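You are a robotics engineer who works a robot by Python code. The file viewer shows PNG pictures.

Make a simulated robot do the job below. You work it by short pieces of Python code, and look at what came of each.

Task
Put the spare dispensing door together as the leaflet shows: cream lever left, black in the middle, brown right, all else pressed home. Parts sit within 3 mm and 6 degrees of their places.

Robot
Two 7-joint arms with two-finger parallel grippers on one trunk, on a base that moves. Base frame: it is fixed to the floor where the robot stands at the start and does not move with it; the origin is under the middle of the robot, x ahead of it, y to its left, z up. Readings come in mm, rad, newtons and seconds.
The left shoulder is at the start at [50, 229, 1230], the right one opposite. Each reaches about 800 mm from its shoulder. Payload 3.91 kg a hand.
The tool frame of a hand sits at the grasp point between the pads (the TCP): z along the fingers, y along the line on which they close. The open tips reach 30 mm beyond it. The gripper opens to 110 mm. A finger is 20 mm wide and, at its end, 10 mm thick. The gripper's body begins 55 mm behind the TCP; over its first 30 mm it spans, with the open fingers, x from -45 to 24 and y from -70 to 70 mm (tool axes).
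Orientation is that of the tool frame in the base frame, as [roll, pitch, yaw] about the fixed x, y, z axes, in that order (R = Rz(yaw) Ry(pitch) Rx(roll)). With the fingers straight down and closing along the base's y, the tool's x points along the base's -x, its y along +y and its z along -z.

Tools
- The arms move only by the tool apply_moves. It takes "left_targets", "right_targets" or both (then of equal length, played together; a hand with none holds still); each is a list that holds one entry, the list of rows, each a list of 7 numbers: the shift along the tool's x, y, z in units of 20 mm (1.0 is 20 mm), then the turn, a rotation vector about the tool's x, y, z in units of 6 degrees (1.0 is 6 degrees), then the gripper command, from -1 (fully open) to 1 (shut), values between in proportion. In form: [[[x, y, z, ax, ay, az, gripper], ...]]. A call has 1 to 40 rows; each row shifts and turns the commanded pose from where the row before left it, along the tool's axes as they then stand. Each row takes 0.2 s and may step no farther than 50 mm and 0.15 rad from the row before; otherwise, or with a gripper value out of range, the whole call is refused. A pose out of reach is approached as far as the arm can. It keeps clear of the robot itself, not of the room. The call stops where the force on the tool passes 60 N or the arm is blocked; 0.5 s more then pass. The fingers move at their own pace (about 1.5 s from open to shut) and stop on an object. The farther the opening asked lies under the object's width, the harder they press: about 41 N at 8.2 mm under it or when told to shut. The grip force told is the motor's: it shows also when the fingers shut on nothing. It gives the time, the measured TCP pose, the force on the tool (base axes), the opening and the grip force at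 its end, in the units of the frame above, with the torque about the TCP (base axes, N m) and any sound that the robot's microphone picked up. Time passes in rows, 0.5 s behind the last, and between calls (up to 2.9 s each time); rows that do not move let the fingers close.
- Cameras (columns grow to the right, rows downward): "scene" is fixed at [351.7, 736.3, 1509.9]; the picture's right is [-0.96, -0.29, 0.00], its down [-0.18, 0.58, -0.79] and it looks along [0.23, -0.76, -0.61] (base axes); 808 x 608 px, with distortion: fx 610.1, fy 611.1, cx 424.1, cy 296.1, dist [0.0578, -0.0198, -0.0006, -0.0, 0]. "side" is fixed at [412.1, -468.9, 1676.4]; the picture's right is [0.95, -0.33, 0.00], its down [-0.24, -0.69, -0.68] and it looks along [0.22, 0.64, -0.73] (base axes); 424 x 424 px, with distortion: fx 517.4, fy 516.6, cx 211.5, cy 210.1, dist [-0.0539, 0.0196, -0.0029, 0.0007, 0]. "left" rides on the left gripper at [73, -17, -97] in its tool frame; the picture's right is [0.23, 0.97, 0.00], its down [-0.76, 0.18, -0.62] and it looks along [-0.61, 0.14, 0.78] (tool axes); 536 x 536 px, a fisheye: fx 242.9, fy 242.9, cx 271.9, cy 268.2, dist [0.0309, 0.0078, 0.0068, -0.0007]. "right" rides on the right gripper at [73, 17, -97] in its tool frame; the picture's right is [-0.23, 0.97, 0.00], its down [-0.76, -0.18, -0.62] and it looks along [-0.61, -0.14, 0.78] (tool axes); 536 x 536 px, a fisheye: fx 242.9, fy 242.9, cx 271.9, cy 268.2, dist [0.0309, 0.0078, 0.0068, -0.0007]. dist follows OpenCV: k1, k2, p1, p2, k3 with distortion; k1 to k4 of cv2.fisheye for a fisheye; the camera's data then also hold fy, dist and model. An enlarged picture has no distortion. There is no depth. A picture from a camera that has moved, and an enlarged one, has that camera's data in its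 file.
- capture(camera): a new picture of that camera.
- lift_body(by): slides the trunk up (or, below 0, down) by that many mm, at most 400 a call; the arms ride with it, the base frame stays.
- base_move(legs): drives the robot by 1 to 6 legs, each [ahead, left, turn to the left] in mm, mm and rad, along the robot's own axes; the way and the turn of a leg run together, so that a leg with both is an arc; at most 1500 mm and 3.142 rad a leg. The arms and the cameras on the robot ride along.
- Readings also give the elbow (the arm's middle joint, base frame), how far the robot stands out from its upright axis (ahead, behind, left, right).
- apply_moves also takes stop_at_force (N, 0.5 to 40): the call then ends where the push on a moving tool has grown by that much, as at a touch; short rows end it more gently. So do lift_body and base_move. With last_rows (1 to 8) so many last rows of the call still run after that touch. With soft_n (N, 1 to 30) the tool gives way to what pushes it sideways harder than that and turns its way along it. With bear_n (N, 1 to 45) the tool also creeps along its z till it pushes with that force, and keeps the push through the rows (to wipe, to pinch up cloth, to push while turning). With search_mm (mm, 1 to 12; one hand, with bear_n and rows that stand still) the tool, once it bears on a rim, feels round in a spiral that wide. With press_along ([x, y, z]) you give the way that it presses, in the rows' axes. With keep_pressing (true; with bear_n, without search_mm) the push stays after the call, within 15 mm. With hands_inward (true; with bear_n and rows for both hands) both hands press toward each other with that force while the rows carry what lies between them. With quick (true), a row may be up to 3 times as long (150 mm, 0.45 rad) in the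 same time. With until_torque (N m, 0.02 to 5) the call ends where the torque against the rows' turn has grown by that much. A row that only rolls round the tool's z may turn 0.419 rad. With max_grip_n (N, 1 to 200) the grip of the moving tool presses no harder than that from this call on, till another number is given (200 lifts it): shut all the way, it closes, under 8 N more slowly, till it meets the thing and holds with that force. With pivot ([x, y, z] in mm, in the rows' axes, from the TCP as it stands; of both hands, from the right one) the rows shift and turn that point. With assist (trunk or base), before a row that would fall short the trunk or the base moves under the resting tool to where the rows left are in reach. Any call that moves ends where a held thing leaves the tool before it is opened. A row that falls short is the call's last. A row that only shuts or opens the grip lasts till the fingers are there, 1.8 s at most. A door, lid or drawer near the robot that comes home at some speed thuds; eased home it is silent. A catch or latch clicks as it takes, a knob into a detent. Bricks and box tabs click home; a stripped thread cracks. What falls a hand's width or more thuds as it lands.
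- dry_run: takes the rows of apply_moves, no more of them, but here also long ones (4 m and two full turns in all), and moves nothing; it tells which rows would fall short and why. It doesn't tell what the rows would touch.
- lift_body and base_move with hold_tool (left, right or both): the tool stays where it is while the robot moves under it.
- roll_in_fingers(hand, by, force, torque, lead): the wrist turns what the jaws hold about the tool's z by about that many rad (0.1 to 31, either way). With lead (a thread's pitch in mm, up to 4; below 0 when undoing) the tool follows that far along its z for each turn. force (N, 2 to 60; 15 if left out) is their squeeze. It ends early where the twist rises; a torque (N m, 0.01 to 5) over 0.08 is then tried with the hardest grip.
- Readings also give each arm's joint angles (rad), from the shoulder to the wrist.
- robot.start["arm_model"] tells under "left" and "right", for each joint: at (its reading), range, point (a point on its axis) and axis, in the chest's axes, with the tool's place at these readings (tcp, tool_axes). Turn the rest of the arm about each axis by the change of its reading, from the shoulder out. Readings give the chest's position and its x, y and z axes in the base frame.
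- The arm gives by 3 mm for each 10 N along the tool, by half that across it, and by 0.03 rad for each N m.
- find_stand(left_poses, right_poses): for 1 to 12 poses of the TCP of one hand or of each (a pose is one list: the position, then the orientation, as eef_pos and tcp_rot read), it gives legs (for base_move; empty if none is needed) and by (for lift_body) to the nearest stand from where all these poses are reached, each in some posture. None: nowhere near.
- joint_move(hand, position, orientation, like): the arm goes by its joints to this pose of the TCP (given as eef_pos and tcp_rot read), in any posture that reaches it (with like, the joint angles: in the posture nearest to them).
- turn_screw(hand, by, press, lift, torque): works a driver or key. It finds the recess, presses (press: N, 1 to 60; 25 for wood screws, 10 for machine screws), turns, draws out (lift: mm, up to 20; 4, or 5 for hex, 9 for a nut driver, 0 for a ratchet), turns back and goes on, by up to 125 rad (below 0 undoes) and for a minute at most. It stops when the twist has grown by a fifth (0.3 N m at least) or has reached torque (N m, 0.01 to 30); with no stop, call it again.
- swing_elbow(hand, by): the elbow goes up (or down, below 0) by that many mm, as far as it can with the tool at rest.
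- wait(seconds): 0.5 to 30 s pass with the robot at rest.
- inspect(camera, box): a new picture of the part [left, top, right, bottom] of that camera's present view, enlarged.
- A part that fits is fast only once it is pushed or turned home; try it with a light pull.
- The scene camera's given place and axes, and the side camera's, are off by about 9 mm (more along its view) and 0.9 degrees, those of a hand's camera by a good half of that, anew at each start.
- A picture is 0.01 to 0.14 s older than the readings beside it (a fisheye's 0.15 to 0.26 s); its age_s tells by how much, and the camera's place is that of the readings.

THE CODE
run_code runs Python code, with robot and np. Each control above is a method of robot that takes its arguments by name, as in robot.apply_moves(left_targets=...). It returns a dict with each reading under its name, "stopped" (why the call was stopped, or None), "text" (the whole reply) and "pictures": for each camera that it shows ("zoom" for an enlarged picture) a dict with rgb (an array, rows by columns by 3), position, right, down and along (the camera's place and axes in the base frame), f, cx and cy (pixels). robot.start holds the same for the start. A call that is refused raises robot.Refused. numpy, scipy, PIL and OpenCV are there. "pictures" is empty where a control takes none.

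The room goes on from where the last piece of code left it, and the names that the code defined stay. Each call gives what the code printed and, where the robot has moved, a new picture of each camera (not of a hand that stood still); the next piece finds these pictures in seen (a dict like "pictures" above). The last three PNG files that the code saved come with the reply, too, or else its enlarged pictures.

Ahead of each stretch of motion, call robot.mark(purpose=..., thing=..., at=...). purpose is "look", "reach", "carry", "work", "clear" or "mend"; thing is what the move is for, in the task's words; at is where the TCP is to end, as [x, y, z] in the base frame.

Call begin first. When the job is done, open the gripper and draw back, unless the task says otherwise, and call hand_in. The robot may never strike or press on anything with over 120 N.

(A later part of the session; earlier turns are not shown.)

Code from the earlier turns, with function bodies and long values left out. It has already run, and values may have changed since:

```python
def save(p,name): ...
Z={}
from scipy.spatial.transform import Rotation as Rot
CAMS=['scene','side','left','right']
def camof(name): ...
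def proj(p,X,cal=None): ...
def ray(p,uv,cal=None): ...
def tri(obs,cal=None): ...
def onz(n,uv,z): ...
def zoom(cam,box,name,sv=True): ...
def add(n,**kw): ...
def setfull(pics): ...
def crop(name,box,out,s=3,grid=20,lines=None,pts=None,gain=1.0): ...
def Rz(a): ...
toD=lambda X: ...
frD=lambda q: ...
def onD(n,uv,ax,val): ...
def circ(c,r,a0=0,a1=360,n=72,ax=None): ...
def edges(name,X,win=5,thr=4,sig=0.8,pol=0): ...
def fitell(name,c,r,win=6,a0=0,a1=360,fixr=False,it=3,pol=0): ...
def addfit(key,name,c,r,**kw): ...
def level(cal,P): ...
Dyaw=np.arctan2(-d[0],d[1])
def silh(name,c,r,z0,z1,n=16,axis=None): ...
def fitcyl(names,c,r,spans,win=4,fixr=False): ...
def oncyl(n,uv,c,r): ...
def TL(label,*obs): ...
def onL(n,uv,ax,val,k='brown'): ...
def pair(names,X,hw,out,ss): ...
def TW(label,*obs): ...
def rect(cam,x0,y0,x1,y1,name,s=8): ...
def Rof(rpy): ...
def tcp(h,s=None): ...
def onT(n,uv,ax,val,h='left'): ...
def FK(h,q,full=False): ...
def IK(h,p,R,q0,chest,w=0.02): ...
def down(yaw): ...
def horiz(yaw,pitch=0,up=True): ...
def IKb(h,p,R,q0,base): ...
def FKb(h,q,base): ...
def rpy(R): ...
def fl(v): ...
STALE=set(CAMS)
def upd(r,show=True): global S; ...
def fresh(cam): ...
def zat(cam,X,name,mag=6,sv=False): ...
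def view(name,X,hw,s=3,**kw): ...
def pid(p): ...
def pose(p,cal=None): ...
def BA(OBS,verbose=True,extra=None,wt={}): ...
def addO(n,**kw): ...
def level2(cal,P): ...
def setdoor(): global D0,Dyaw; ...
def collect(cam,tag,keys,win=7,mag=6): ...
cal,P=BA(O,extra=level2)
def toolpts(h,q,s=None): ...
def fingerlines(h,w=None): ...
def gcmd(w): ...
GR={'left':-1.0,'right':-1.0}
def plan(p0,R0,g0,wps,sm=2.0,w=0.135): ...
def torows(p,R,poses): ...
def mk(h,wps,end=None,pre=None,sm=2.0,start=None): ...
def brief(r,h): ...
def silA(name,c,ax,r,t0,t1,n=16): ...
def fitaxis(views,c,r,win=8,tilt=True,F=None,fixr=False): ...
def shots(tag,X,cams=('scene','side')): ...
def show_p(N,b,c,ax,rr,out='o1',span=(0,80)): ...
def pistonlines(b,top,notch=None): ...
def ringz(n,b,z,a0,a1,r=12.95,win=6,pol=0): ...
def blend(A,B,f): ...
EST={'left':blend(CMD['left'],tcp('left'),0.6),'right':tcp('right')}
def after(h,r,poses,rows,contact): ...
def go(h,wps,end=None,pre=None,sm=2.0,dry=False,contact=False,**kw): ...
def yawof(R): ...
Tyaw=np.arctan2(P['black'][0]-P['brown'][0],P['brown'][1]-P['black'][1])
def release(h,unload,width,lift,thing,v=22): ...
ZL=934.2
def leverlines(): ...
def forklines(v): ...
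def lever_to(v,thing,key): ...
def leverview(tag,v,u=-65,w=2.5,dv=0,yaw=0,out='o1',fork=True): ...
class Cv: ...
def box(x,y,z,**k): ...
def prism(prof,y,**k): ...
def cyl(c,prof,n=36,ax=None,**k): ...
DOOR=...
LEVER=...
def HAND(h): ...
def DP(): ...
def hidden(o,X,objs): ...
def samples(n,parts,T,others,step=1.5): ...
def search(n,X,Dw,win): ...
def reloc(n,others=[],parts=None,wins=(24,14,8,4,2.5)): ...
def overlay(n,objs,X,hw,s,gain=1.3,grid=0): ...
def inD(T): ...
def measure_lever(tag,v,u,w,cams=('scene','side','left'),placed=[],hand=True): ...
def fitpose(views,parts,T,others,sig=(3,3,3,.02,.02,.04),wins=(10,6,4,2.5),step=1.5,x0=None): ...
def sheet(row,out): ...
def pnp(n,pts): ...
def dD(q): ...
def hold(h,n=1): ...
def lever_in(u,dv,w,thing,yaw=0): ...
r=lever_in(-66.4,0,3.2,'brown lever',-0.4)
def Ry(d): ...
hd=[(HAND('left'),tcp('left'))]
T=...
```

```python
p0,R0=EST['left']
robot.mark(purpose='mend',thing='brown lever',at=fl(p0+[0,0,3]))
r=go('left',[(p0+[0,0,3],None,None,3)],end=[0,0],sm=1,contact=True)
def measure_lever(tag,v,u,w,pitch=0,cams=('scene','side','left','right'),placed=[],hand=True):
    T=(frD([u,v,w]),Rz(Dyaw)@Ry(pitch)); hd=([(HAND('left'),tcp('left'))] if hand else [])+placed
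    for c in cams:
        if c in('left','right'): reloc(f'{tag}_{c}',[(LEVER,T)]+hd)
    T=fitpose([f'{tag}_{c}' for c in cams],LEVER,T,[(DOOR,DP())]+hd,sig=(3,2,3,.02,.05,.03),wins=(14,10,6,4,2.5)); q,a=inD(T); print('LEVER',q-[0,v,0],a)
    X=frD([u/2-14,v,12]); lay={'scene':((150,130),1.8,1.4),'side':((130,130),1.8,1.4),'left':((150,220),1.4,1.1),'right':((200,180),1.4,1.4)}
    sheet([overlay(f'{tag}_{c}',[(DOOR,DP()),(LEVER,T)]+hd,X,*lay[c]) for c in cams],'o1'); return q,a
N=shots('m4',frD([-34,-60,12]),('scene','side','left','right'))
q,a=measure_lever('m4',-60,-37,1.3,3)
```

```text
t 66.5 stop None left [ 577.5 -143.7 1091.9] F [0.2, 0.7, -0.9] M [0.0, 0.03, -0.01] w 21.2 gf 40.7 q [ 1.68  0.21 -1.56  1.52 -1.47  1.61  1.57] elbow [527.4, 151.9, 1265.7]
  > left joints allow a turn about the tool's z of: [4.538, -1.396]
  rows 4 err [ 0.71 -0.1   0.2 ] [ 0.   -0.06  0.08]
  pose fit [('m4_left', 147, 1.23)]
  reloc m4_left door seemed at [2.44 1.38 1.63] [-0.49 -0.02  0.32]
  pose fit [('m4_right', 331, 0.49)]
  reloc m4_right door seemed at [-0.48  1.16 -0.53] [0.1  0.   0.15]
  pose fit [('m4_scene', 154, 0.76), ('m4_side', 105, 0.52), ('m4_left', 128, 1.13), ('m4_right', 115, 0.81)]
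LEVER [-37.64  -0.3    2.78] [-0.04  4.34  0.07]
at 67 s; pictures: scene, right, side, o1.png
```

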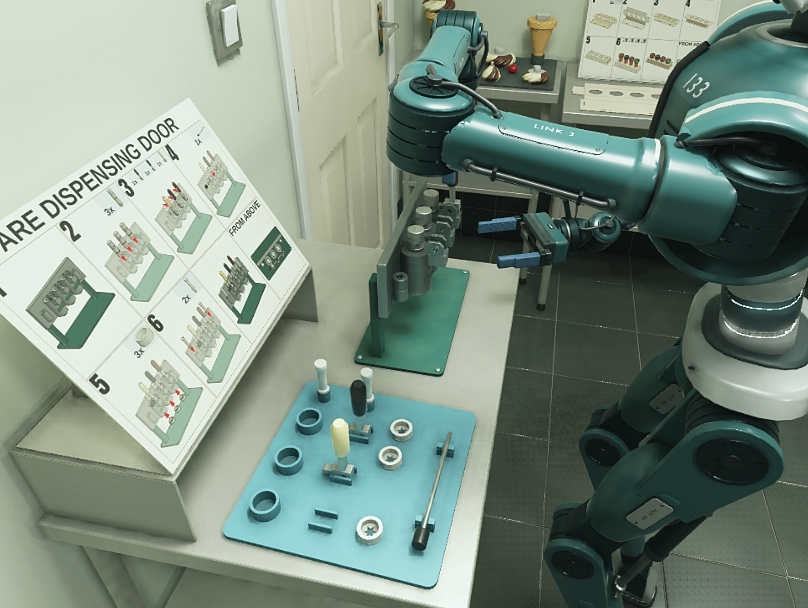

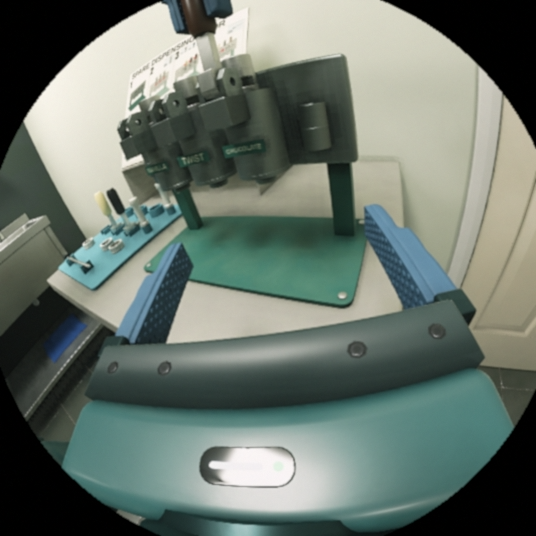

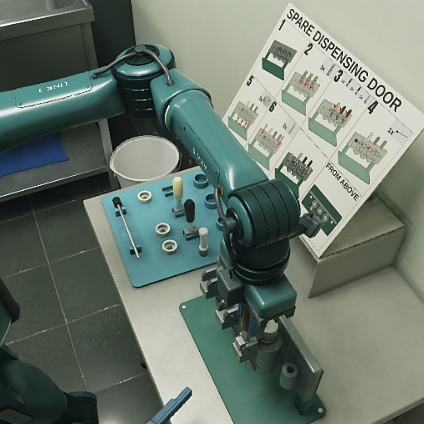

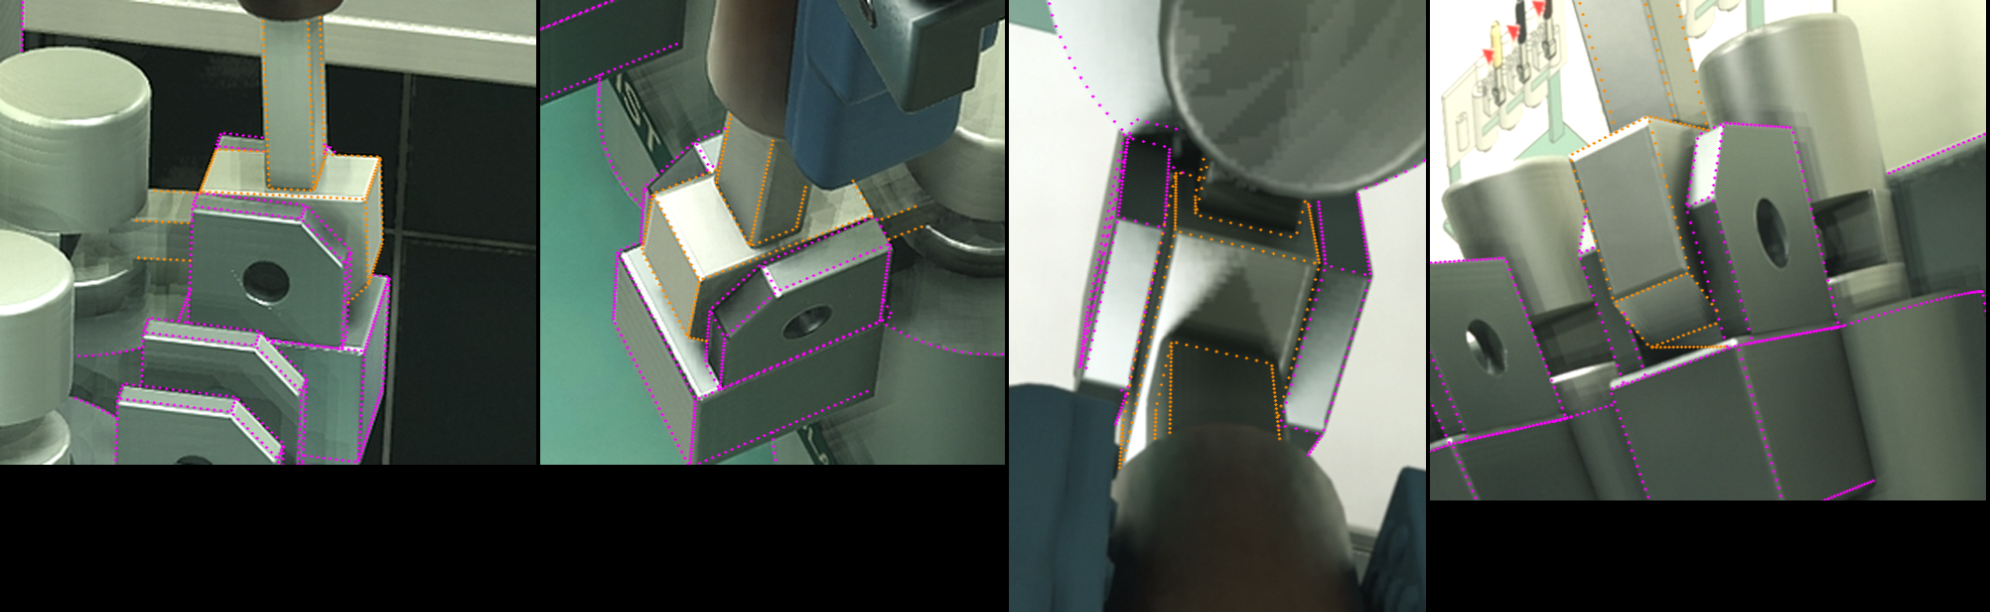

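```python
def Tof(q,a): return frD(q),Rz(Dyaw)@Rot.from_rotvec(np.radians(a)).as_matrix()
def handfor(h,Tn,Tt):
    p,R=EST[h]; G=Tt[1]@Tn[1].T; return Tt[0]+G@(p-Tn[0]),G@R
Tn=Tof(q,a); w1=handfor('left',Tn,Tof([-32,-60,0.5],[0,0,0])); w2=handfor('left',Tn,Tof([-32,-60,-0.3],[0,0,0]))
robot.mark(purpose='carry',thing='brown lever',at=fl(w2[0]))
rows,poses=mk('left',[],start=EST['left'])
A=EST['left']; poses=[blend(A,w1,f)+(1.0,) for f in(.25,.5,.75,1,1)]+[w2+(1.0,)]*3
def goposes(h,poses,contact=True,**kw):
    rows=torows(*EST[h],poses); r=upd(robot.apply_moves(**{h+'_targets':[rows]},**kw),False); after(h,r,poses,rows,contact); return r
r=goposes('left',poses,stop_at_force=6)
N=shots('m5',frD([-34,-60,12]),('scene','side','left','right'))
q,a=measure_lever('m5',-60,-32,0,0)
```

```text
t 68.3 stop None left [ 574.6 -141.9 1089.7] F [1.0, -1.2, 2.1] M [-0.05, -0.08, 0.0] w 21.2 gf 41.1 q [ 1.69  0.22 -1.58  1.59 -1.53  1.59  1.62] elbow [526.8, 154.3, 1270.9]
  > left joints allow a turn about the tool's z of: [4.538, -1.396]
  rows 8 err [-1.08  1.57  0.78] [-0.2  -0.09  0.03]
  pose fit [('m5_left', 107, 0.83)]
  reloc m5_left door seemed at [ 1.48  1.45 -2.68] [-0.01 -0.01  0.39]
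  pose fit [('m5_right', 344, 0.49)]
  reloc m5_right door seemed at [-0.59  0.87 -0.68] [ 0.11 -0.02  0.04]
  pose fit [('m5_scene', 126, 0.92), ('m5_side', 87, 1.09), ('m5_left', 104, 1.17), ('m5_right', 93, 0.7)]
LEVER [-32.82   0.61   0.63] [0.43 0.79 0.91]
at 68 s; pictures: scene, right, left, side, o1.png
```

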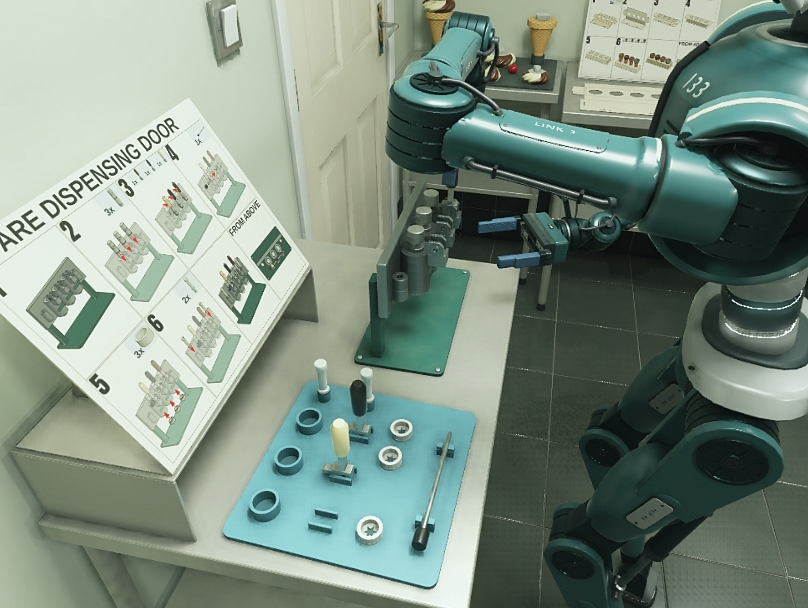

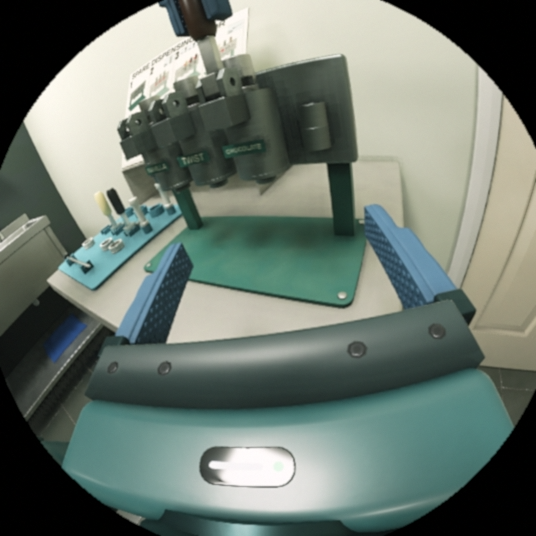

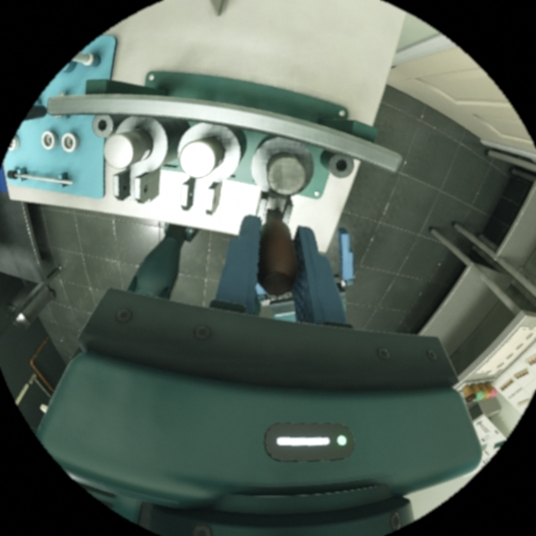

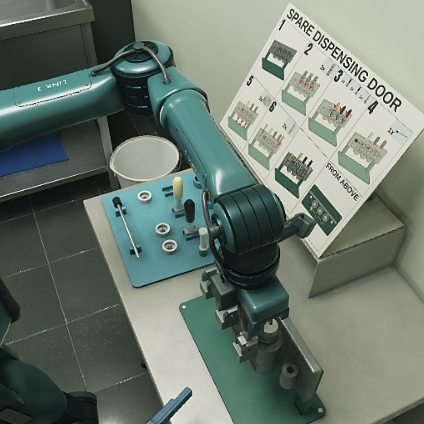

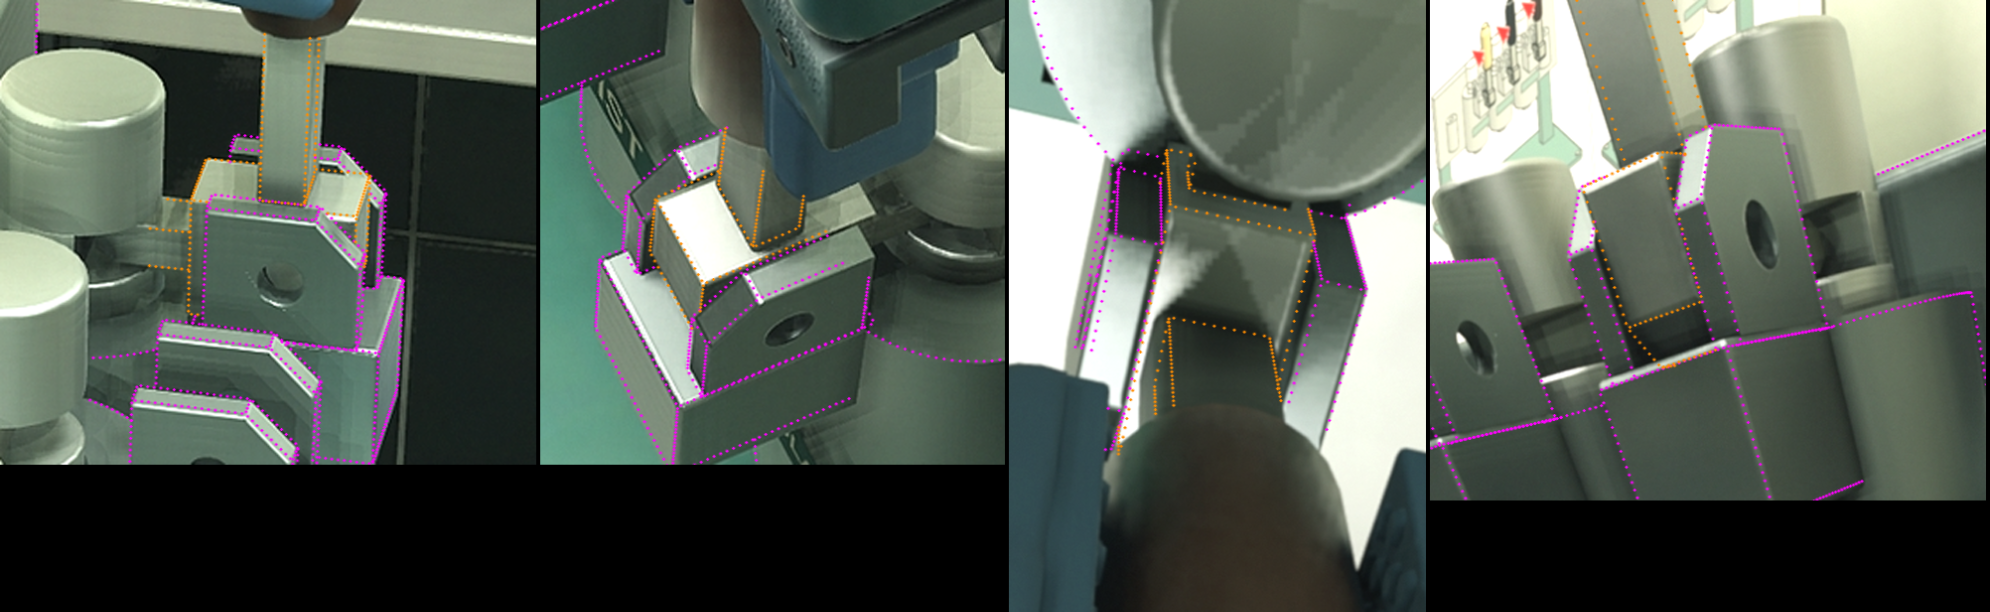

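```python
AXV=Rz(Dyaw)@np.array([[1,0,0],[0,0,-1],[0,1,0.]])  # circles about the door's v axis
def hole(u,v,w,r=3.65): return circ(frD([u,v,w]),r,ax=AXV)
sheet([view('m5_scene',frD([-34,-48,10]),(45,40),s=8,gain=1.8,grid=10),view('m5_scene',frD([-34,-48,10]),(45,40),s=8,gain=1.8,grid=0,lines=[hole(-34,-47.8,10.1),hole(-34,-52.6,10.1)]),view('m5_side',frD([-34,-72,10]),(35,35),s=8,gain=2,grid=0,lines=[hole(-34,-72.2,10.1)])],'o1')
```

```text
at 68 s; pictures: o1.png
```

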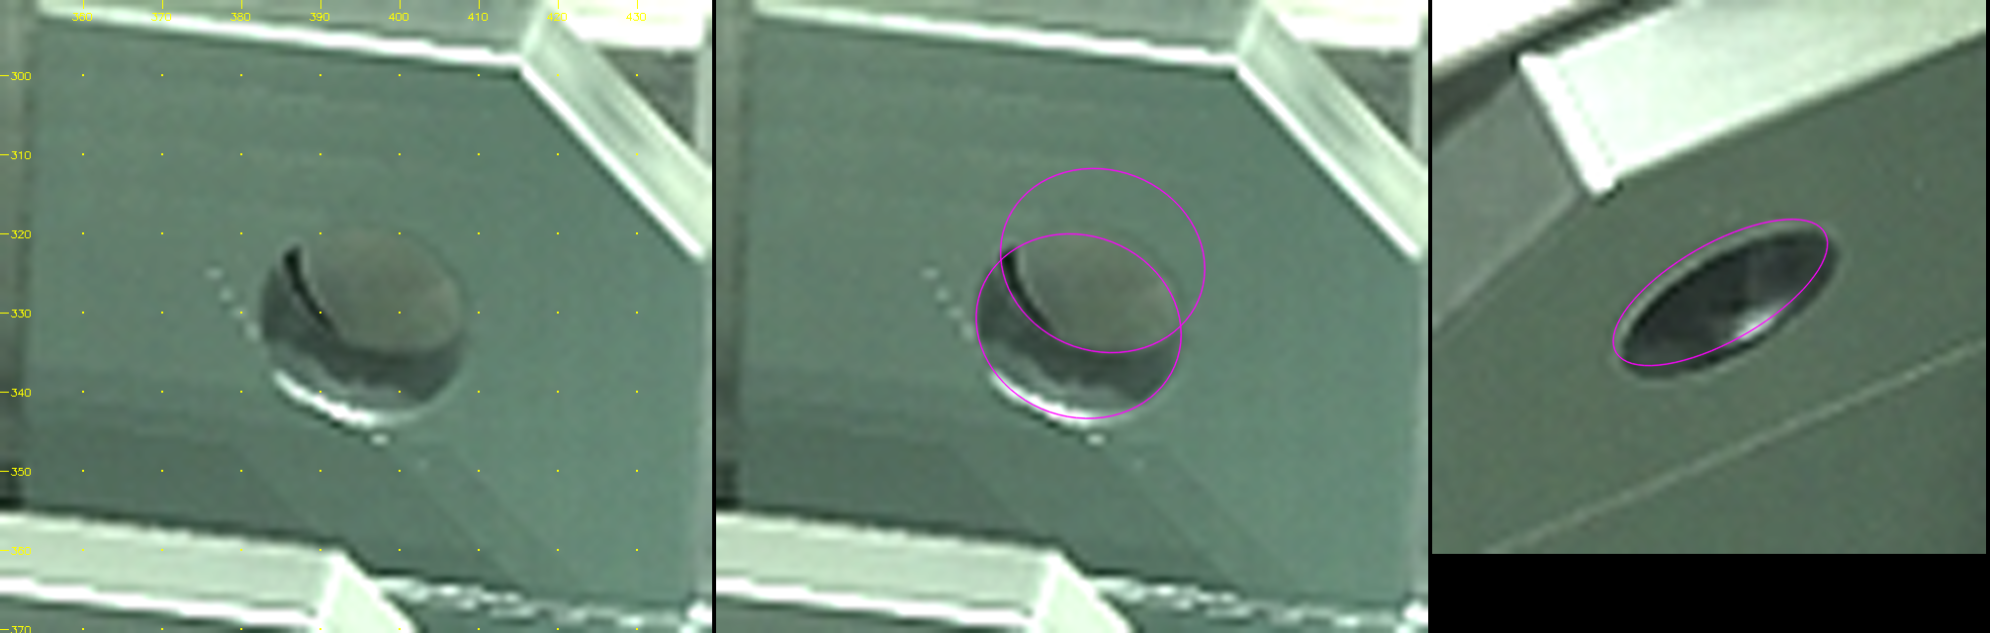

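```python
r=release('left',[0,0,0],38,[-3,0,62],'brown lever')
k=np.array([599.1,218.3,ZL-17])
robot.mark(purpose='reach',thing='black lever',at=fl(k))
r=go('left',[([580,90,1125],down(183.05),38,44),(k+[0,0,80],down(183.05),None,44),(k,None,None,20)],end=[0])
N=shots('m6',frD([-34,-60,12]),('scene','side','right'))
q,a=measure_lever('m6',-60,-32.5,0,0,cams=('scene','side','right'),hand=False)
```

```text
t 70.1 stop None left [ 573.8 -142.7 1151.6] F [0.0, -0.4, -1.1] M [0.01, 0.0, -0.02] w 38.1 gf 0.0 q [ 1.79  0.21 -1.5   1.55 -1.44  1.69  1.6 ] elbow [520.9, 157.9, 1302.0]
  > left joints allow a turn about the tool's z of: [4.538, -1.396]
  rows 6 err [1.12 0.77 0.68] [-0.31 -0.1   0.02]
t 74.5 stop None left [598.5 219.6 917.7] F [-0.5, -1.1, -0.2] M [-0.02, 0.01, 0.01] w 20.8 gf 40.6 q [ 1.3   1.19 -1.66  1.81 -1.75  1.27  0.85] elbow [388.4, 411.7, 1200.4]
  > left joints allow a turn about the tool's z of: [3.84, -2.094]
  rows 17 err [-0.6  1.3  0.5] [-0.16  0.16 -0.3 ]
  pose fit [('m6_right', 331, 0.97)]
  reloc m6_right door seemed at [ 0.54  2.24 -0.42] [-0.25  0.04  0.38]
  pose fit [('m6_scene', 133, 0.82), ('m6_side', 114, 0.83), ('m6_right', 70, 0.73)]
LEVER [-32.81   0.03   0.15] [0.47 1.17 0.32]
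at 75 s; pictures: scene, right, left, side, o1.png
```

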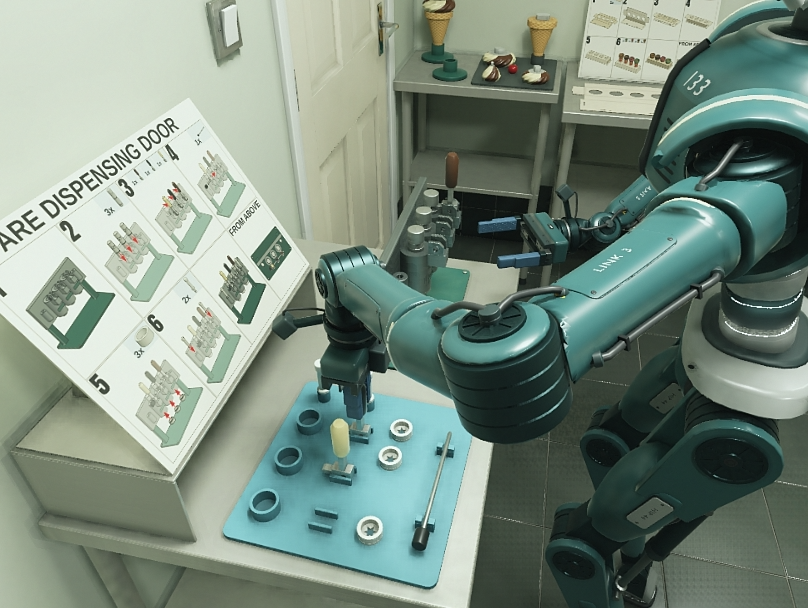

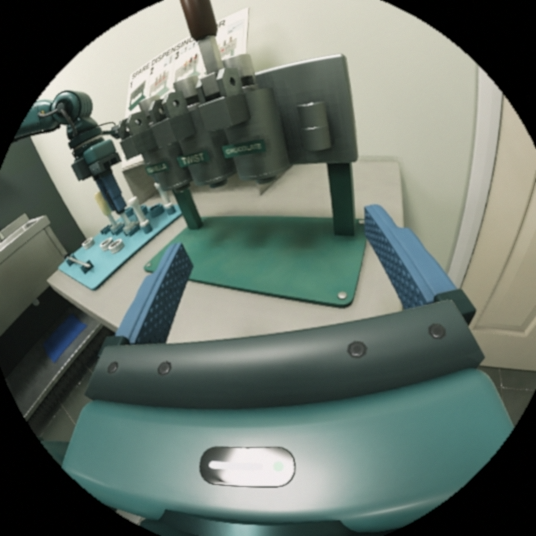

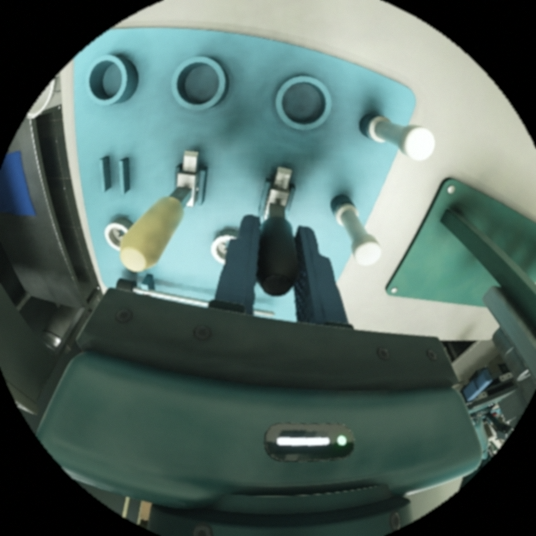

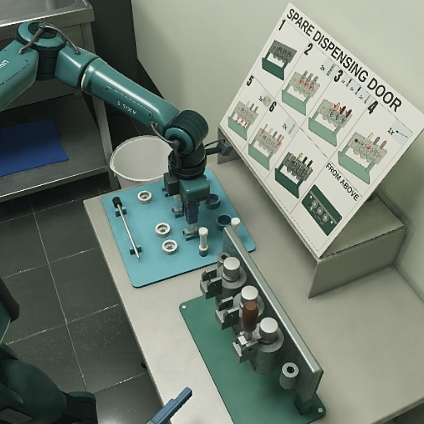

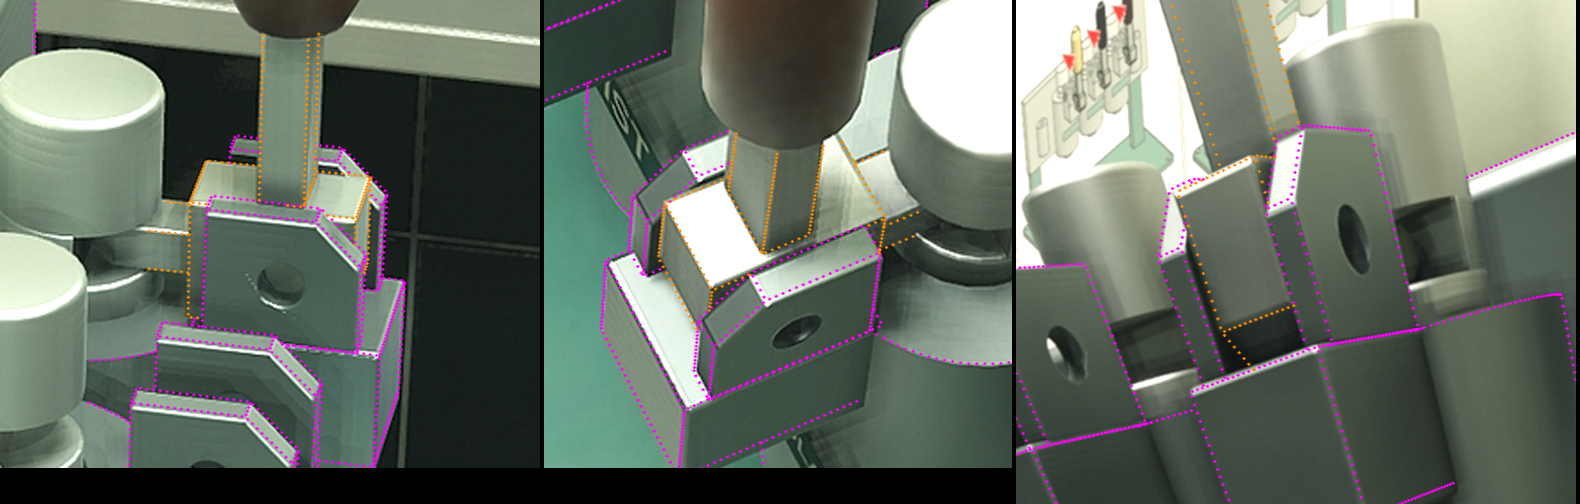

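```python
LEVER[2]=box([-3.9,3.9],[-5.5,5.5],[20,52])
PLACED=[([Cv(c.V,draw=False) for c in LEVER],(frD([-32.6,-60,0]),Rz(Dyaw)))]
def lever_to(v,thing,key):
    p0,R0=EST['left']; H=p0[2]-828.2; yaw=yawof(R0)+np.degrees(Dyaw-Tyaw); ox=(P[key]-p0)@Rz(Tyaw)[:,0]; print('H',H,'ox',ox)
    t=frD([-66-ox,v,H+1.8]); f=frD([-32-ox,v,H])
    robot.mark(purpose='carry',thing=thing,at=fl(f))
    go('left',[(p0+[0,0,20],None,None,14),([p0[0]-35,p0[1]-10,1040],None,None,38),(frD([-92,max(130,v+80),H+6]),down(yaw),None,44),(frD([-96,v,H+2]),None,None,34),(t,None,None,10)],end=[0,0])
lever_to(0,'black lever','black')
N=shots('n1',frD([-50,0,12]),('scene','side','left','right'))
q,a=measure_lever('n1',0,-66,2,0,placed=PLACED)
```

```text
H 89.12499999999977 ox 0.08531987475392676
t 78.6 stop None left [ 536.7  -86.7 1091. ] F [-0.1, -0.2, -1.2] M [0.02, -0.01, 0.0] w 20.8 gf 40.6 q [ 1.68  0.41 -1.52  1.84 -1.45  1.63  1.68] elbow [520.4, 213.3, 1264.0]
  > left joints allow a turn about the tool's z of: [4.538, -1.92]
  rows 20 err [ 0.88  0.69 -0.22] [-0.08 -0.18 -0.1 ]
  pose fit [('n1_left', 150, 0.71)]
  reloc n1_left door seemed at [ 2.61  0.26 -1.98] [-0.3  -0.03  0.21]
  pose fit [('n1_right', 316, 0.54)]
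  reloc n1_right door seemed at [-1.09  0.28 -0.77] [ 0.13  0.15 -0.18]
  pose fit [('n1_scene', 192, 0.51), ('n1_side', 139, 0.84), ('n1_left', 161, 0.73), ('n1_right', 190, 0.56)]
LEVER [-66.05   0.35   2.4 ] [-0.31 -0.08  0.39]
at 79 s; pictures: scene, right, left, side, o1.png
```

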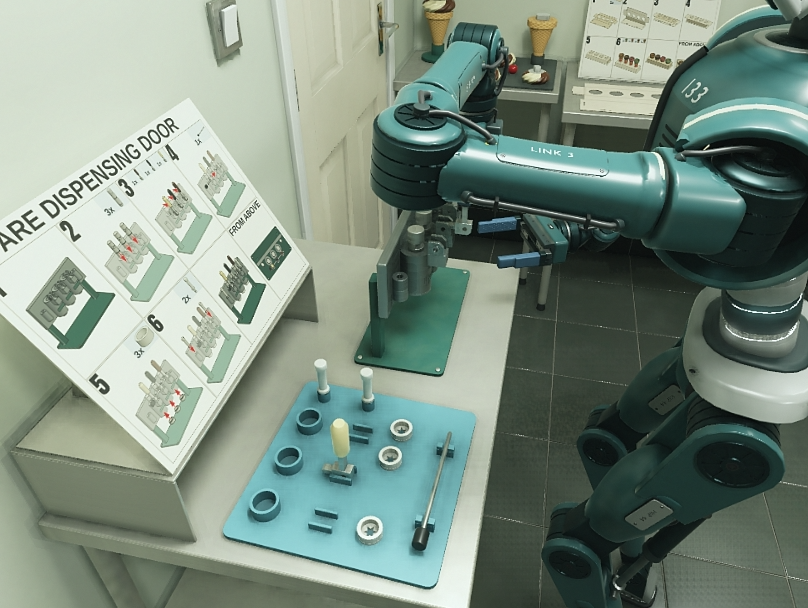

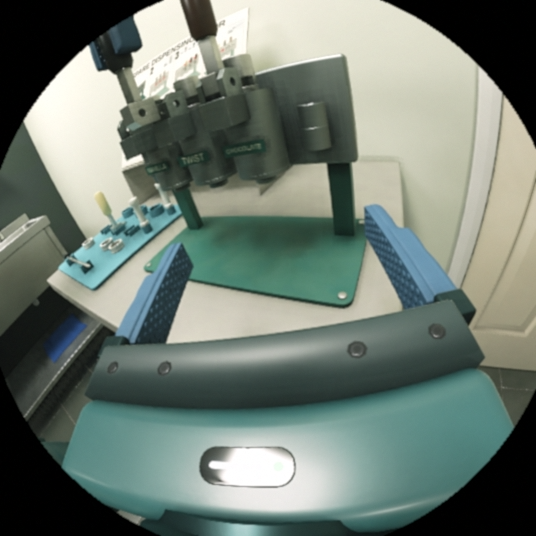

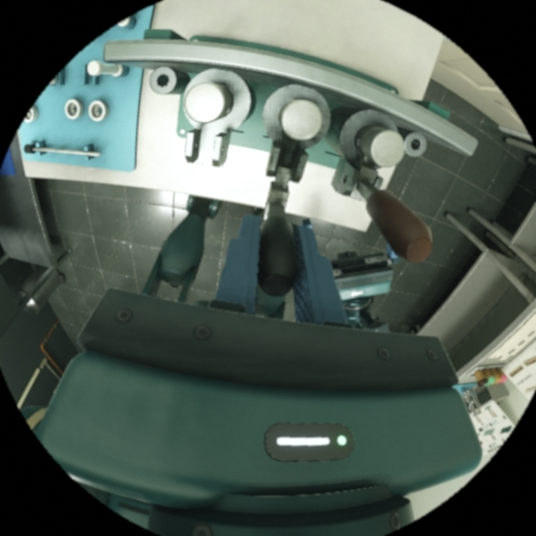

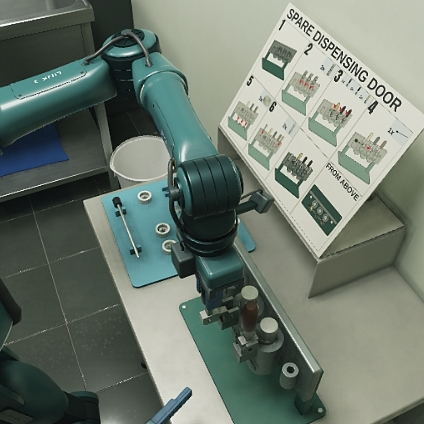

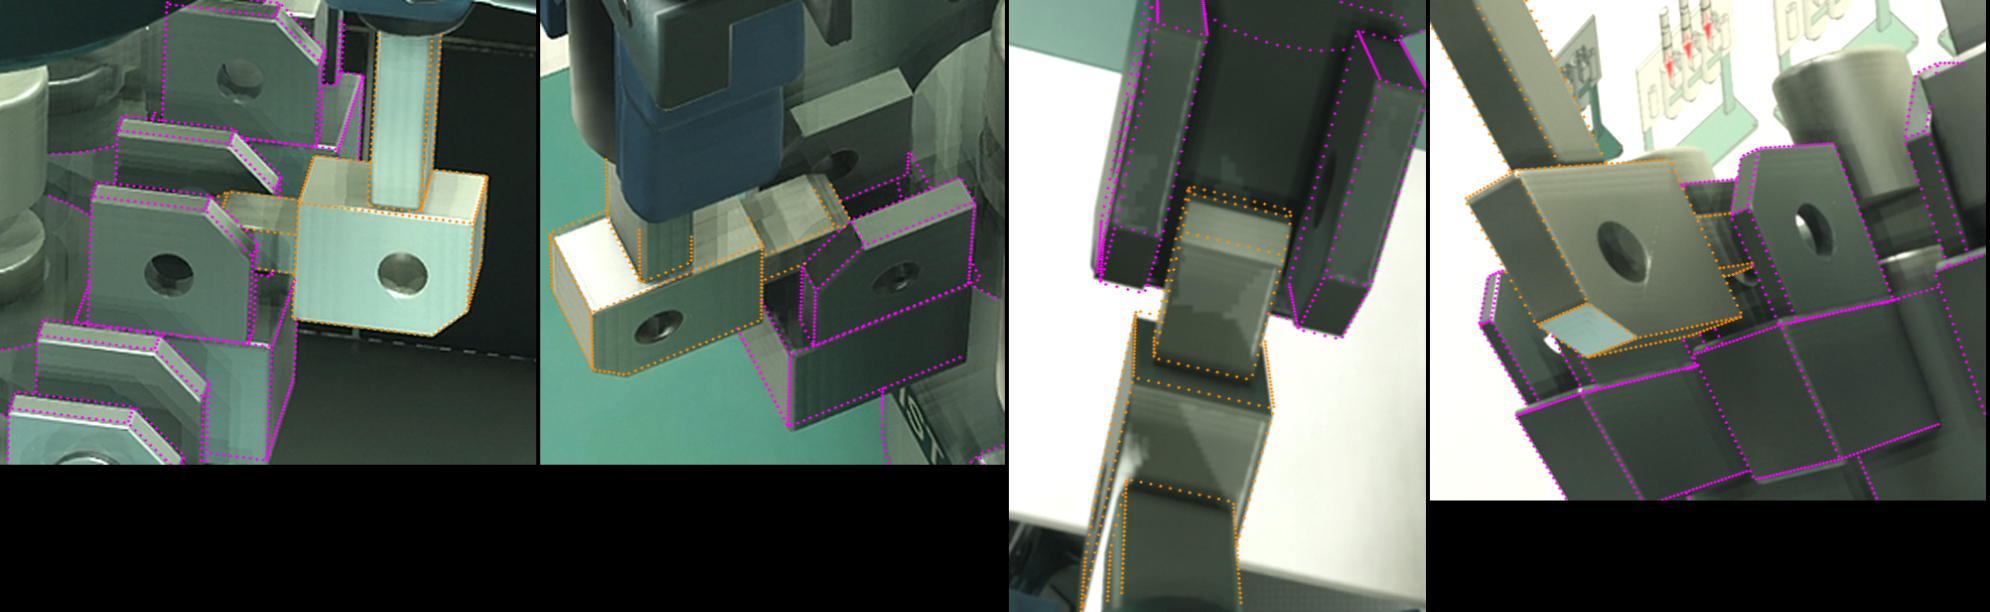

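```python
def lever_in(q,a,v,thing,uf=-31.8):
    Tn=Tof(q,a); W=lambda u,w:handfor('left',Tn,Tof([u,v,w],[0,0,0]))
    robot.mark(purpose='carry',thing=thing,at=fl(W(uf,0)[0]))
    return go('left',[W(q[0]+6,1.8)+(None,4),W(-48,1.2)+(None,5),W(uf,1.1)+(None,4),W(uf,0.1)+(None,0.7)],end=[0],sm=1,stop_at_force=5,contact=True)
r=lever_in(q,a,0,'black lever')
N=shots('n2',frD([-34,0,12]),('scene','side','left','right'))
q,a=measure_lever('n2',0,-32.5,0.3,0,placed=PLACED)
```

```text
t 81.2 stop None left [ 569.   -83.5 1090.4] F [-4.1, 0.5, -0.3] M [0.05, 0.27, -0.04] w 20.8 gf 40.9 q [ 1.67  0.39 -1.53  1.71 -1.46  1.64  1.55] elbow [524.4, 208.6, 1257.5]
  > left joints allow a turn about the tool's z of: [4.538, -1.396]
  rows 12 err [-1.34  1.46  1.54] [ 0.16  0.55 -0.26]
  pose fit [('n2_left', 182, 0.88)]
  reloc n2_left door seemed at [3.29 1.59 0.27] [-0.17  0.18  0.23]
  pose fit [('n2_right', 374, 0.64)]
  reloc n2_right door seemed at [-1.04  0.2  -0.84] [ 0.14  0.12 -0.16]
  pose fit [('n2_scene', 63, 1.09), ('n2_side', 67, 0.9), ('n2_left', 74, 1.14), ('n2_right', 40, 1.62)]
LEVER [-31.1    0.11  -0.53] [-0.56 -0.62 -1.91]
at 81 s; pictures: scene, right, left, side, o1.png
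```

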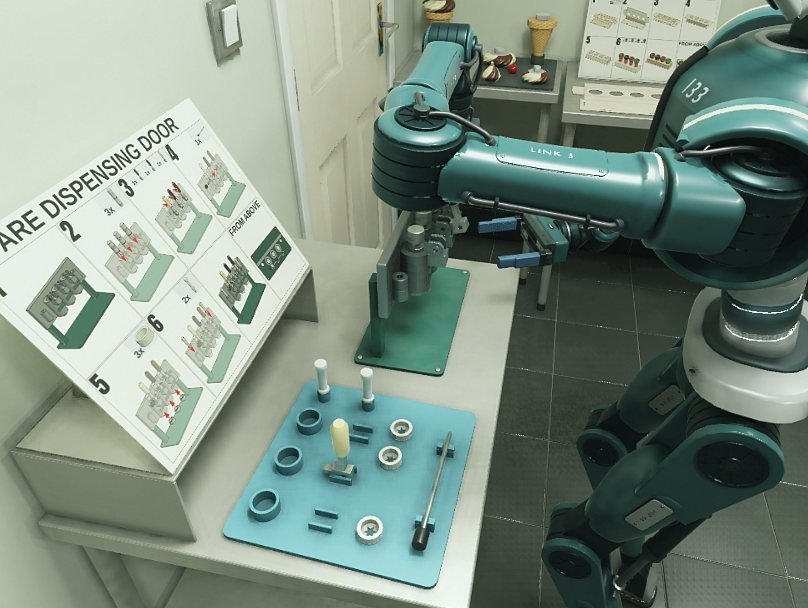

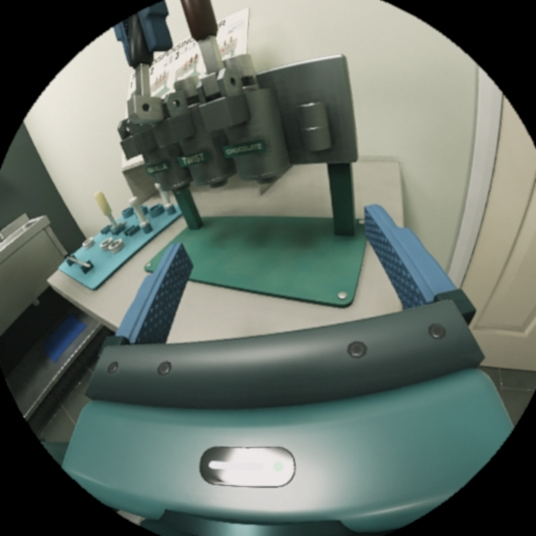

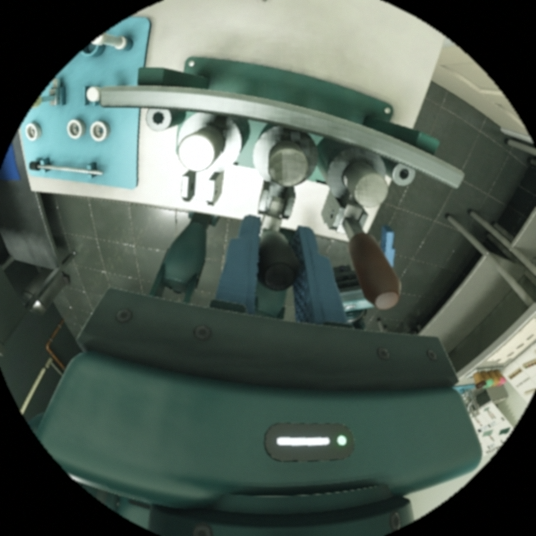

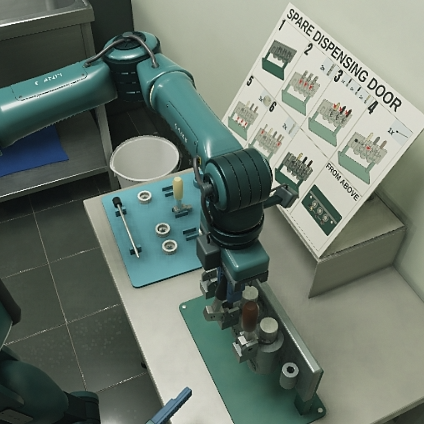

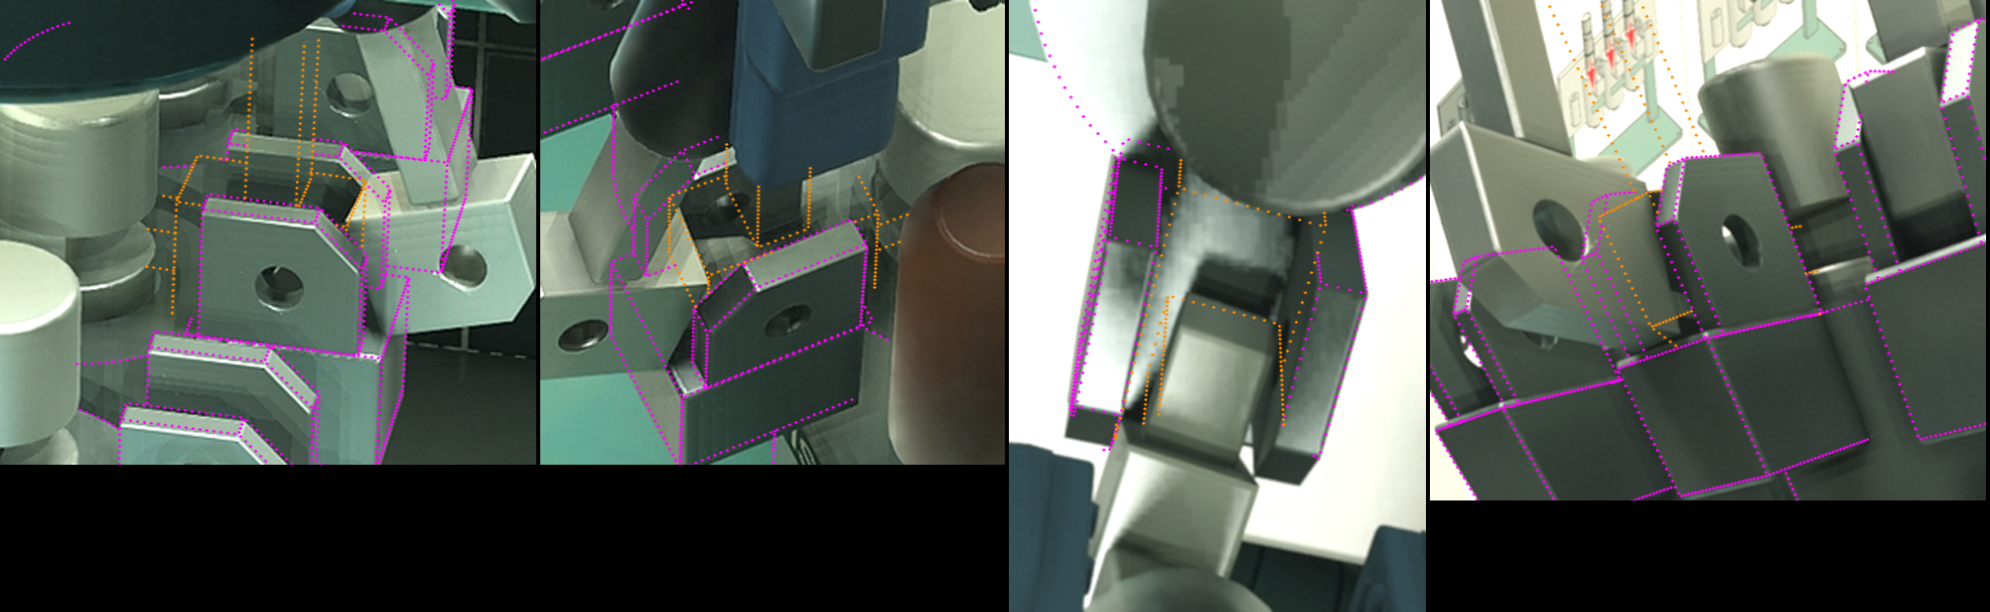

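```python
p0,R0=EST['left']; t=p0+dD([-6,-1.0,1.0])
robot.mark(purpose='mend',thing='black lever',at=fl(t))
r=go('left',[(t,None,None,4)],end=[0,0],sm=1,contact=True)
N=shots('n3',frD([-55,0,18]),('scene','side','left','right'))
def measure_lever(tag,v,u,w,pitch=0,cams=('scene','side','left','right'),placed=[],hand=True,wins=(14,10,6,4,2.5),dv=0):
    T=(frD([u,v+dv,w]),Rz(Dyaw)@Ry(pitch)); hd=([(HAND('left'),tcp('left'))] if hand else [])+placed
    for c in cams:
        if c in('left','right'): reloc(f'{tag}_{c}',[(LEVER,T)]+hd)
    T=fitpose([f'{tag}_{c}' for c in cams],LEVER,T,[(DOOR,DP())]+hd,sig=(3,2,3,.02,.05,.03),wins=wins); q,a=inD(T); print('LEVER',q-[0,v,0],a)
    X=frD([u*.7-10,v,14]); lay={'scene':((150,130),1.8,1.4),'side':((130,130),1.8,1.4),'left':((150,220),1.4,1.1),'right':((200,180),1.4,1.4)}
    sheet([overlay(f'{tag}_{c}',[(DOOR,DP()),(LEVER,T)]+hd,X,*lay[c]) for c in cams],'o1'); return q,a
q,a=measure_lever('n3',0,-65,7,19,placed=PLACED,wins=(25,18,12,8,4,2.5))
```

```text
t 82.3 stop None left [ 565.7  -83.9 1089.2] F [0.5, 3.0, -0.9] M [0.22, 0.0, 0.0] w 20.8 gf 41.2 q [ 1.68  0.39 -1.54  1.73 -1.47  1.64  1.58] elbow [523.0, 208.2, 1258.1]
  > left joints allow a turn about the tool's z of: [4.538, -1.396]
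  rows 5 err [ 1.24  2.59 -0.66] [ 0.62 -0.22  0.02]
  pose fit [('n3_left', 149, 1.17)]
  reloc n3_left door seemed at [ 0.9   1.48 -1.49] [-0.4  -0.02  0.19]
  pose fit [('n3_right', 292, 0.49)]
  reloc n3_right door seemed at [-1.12  0.23 -0.75] [ 0.14  0.04 -0.13]
  pose fit [('n3_scene', 175, 0.63), ('n3_side', 173, 0.82), ('n3_left', 130, 1.21), ('n3_right', 176, 0.97)]
LEVER [-65.47   0.46   5.43] [-0.55 18.77 -5.13]
at 82 s; pictures: scene, right, left, side, o1.png
```

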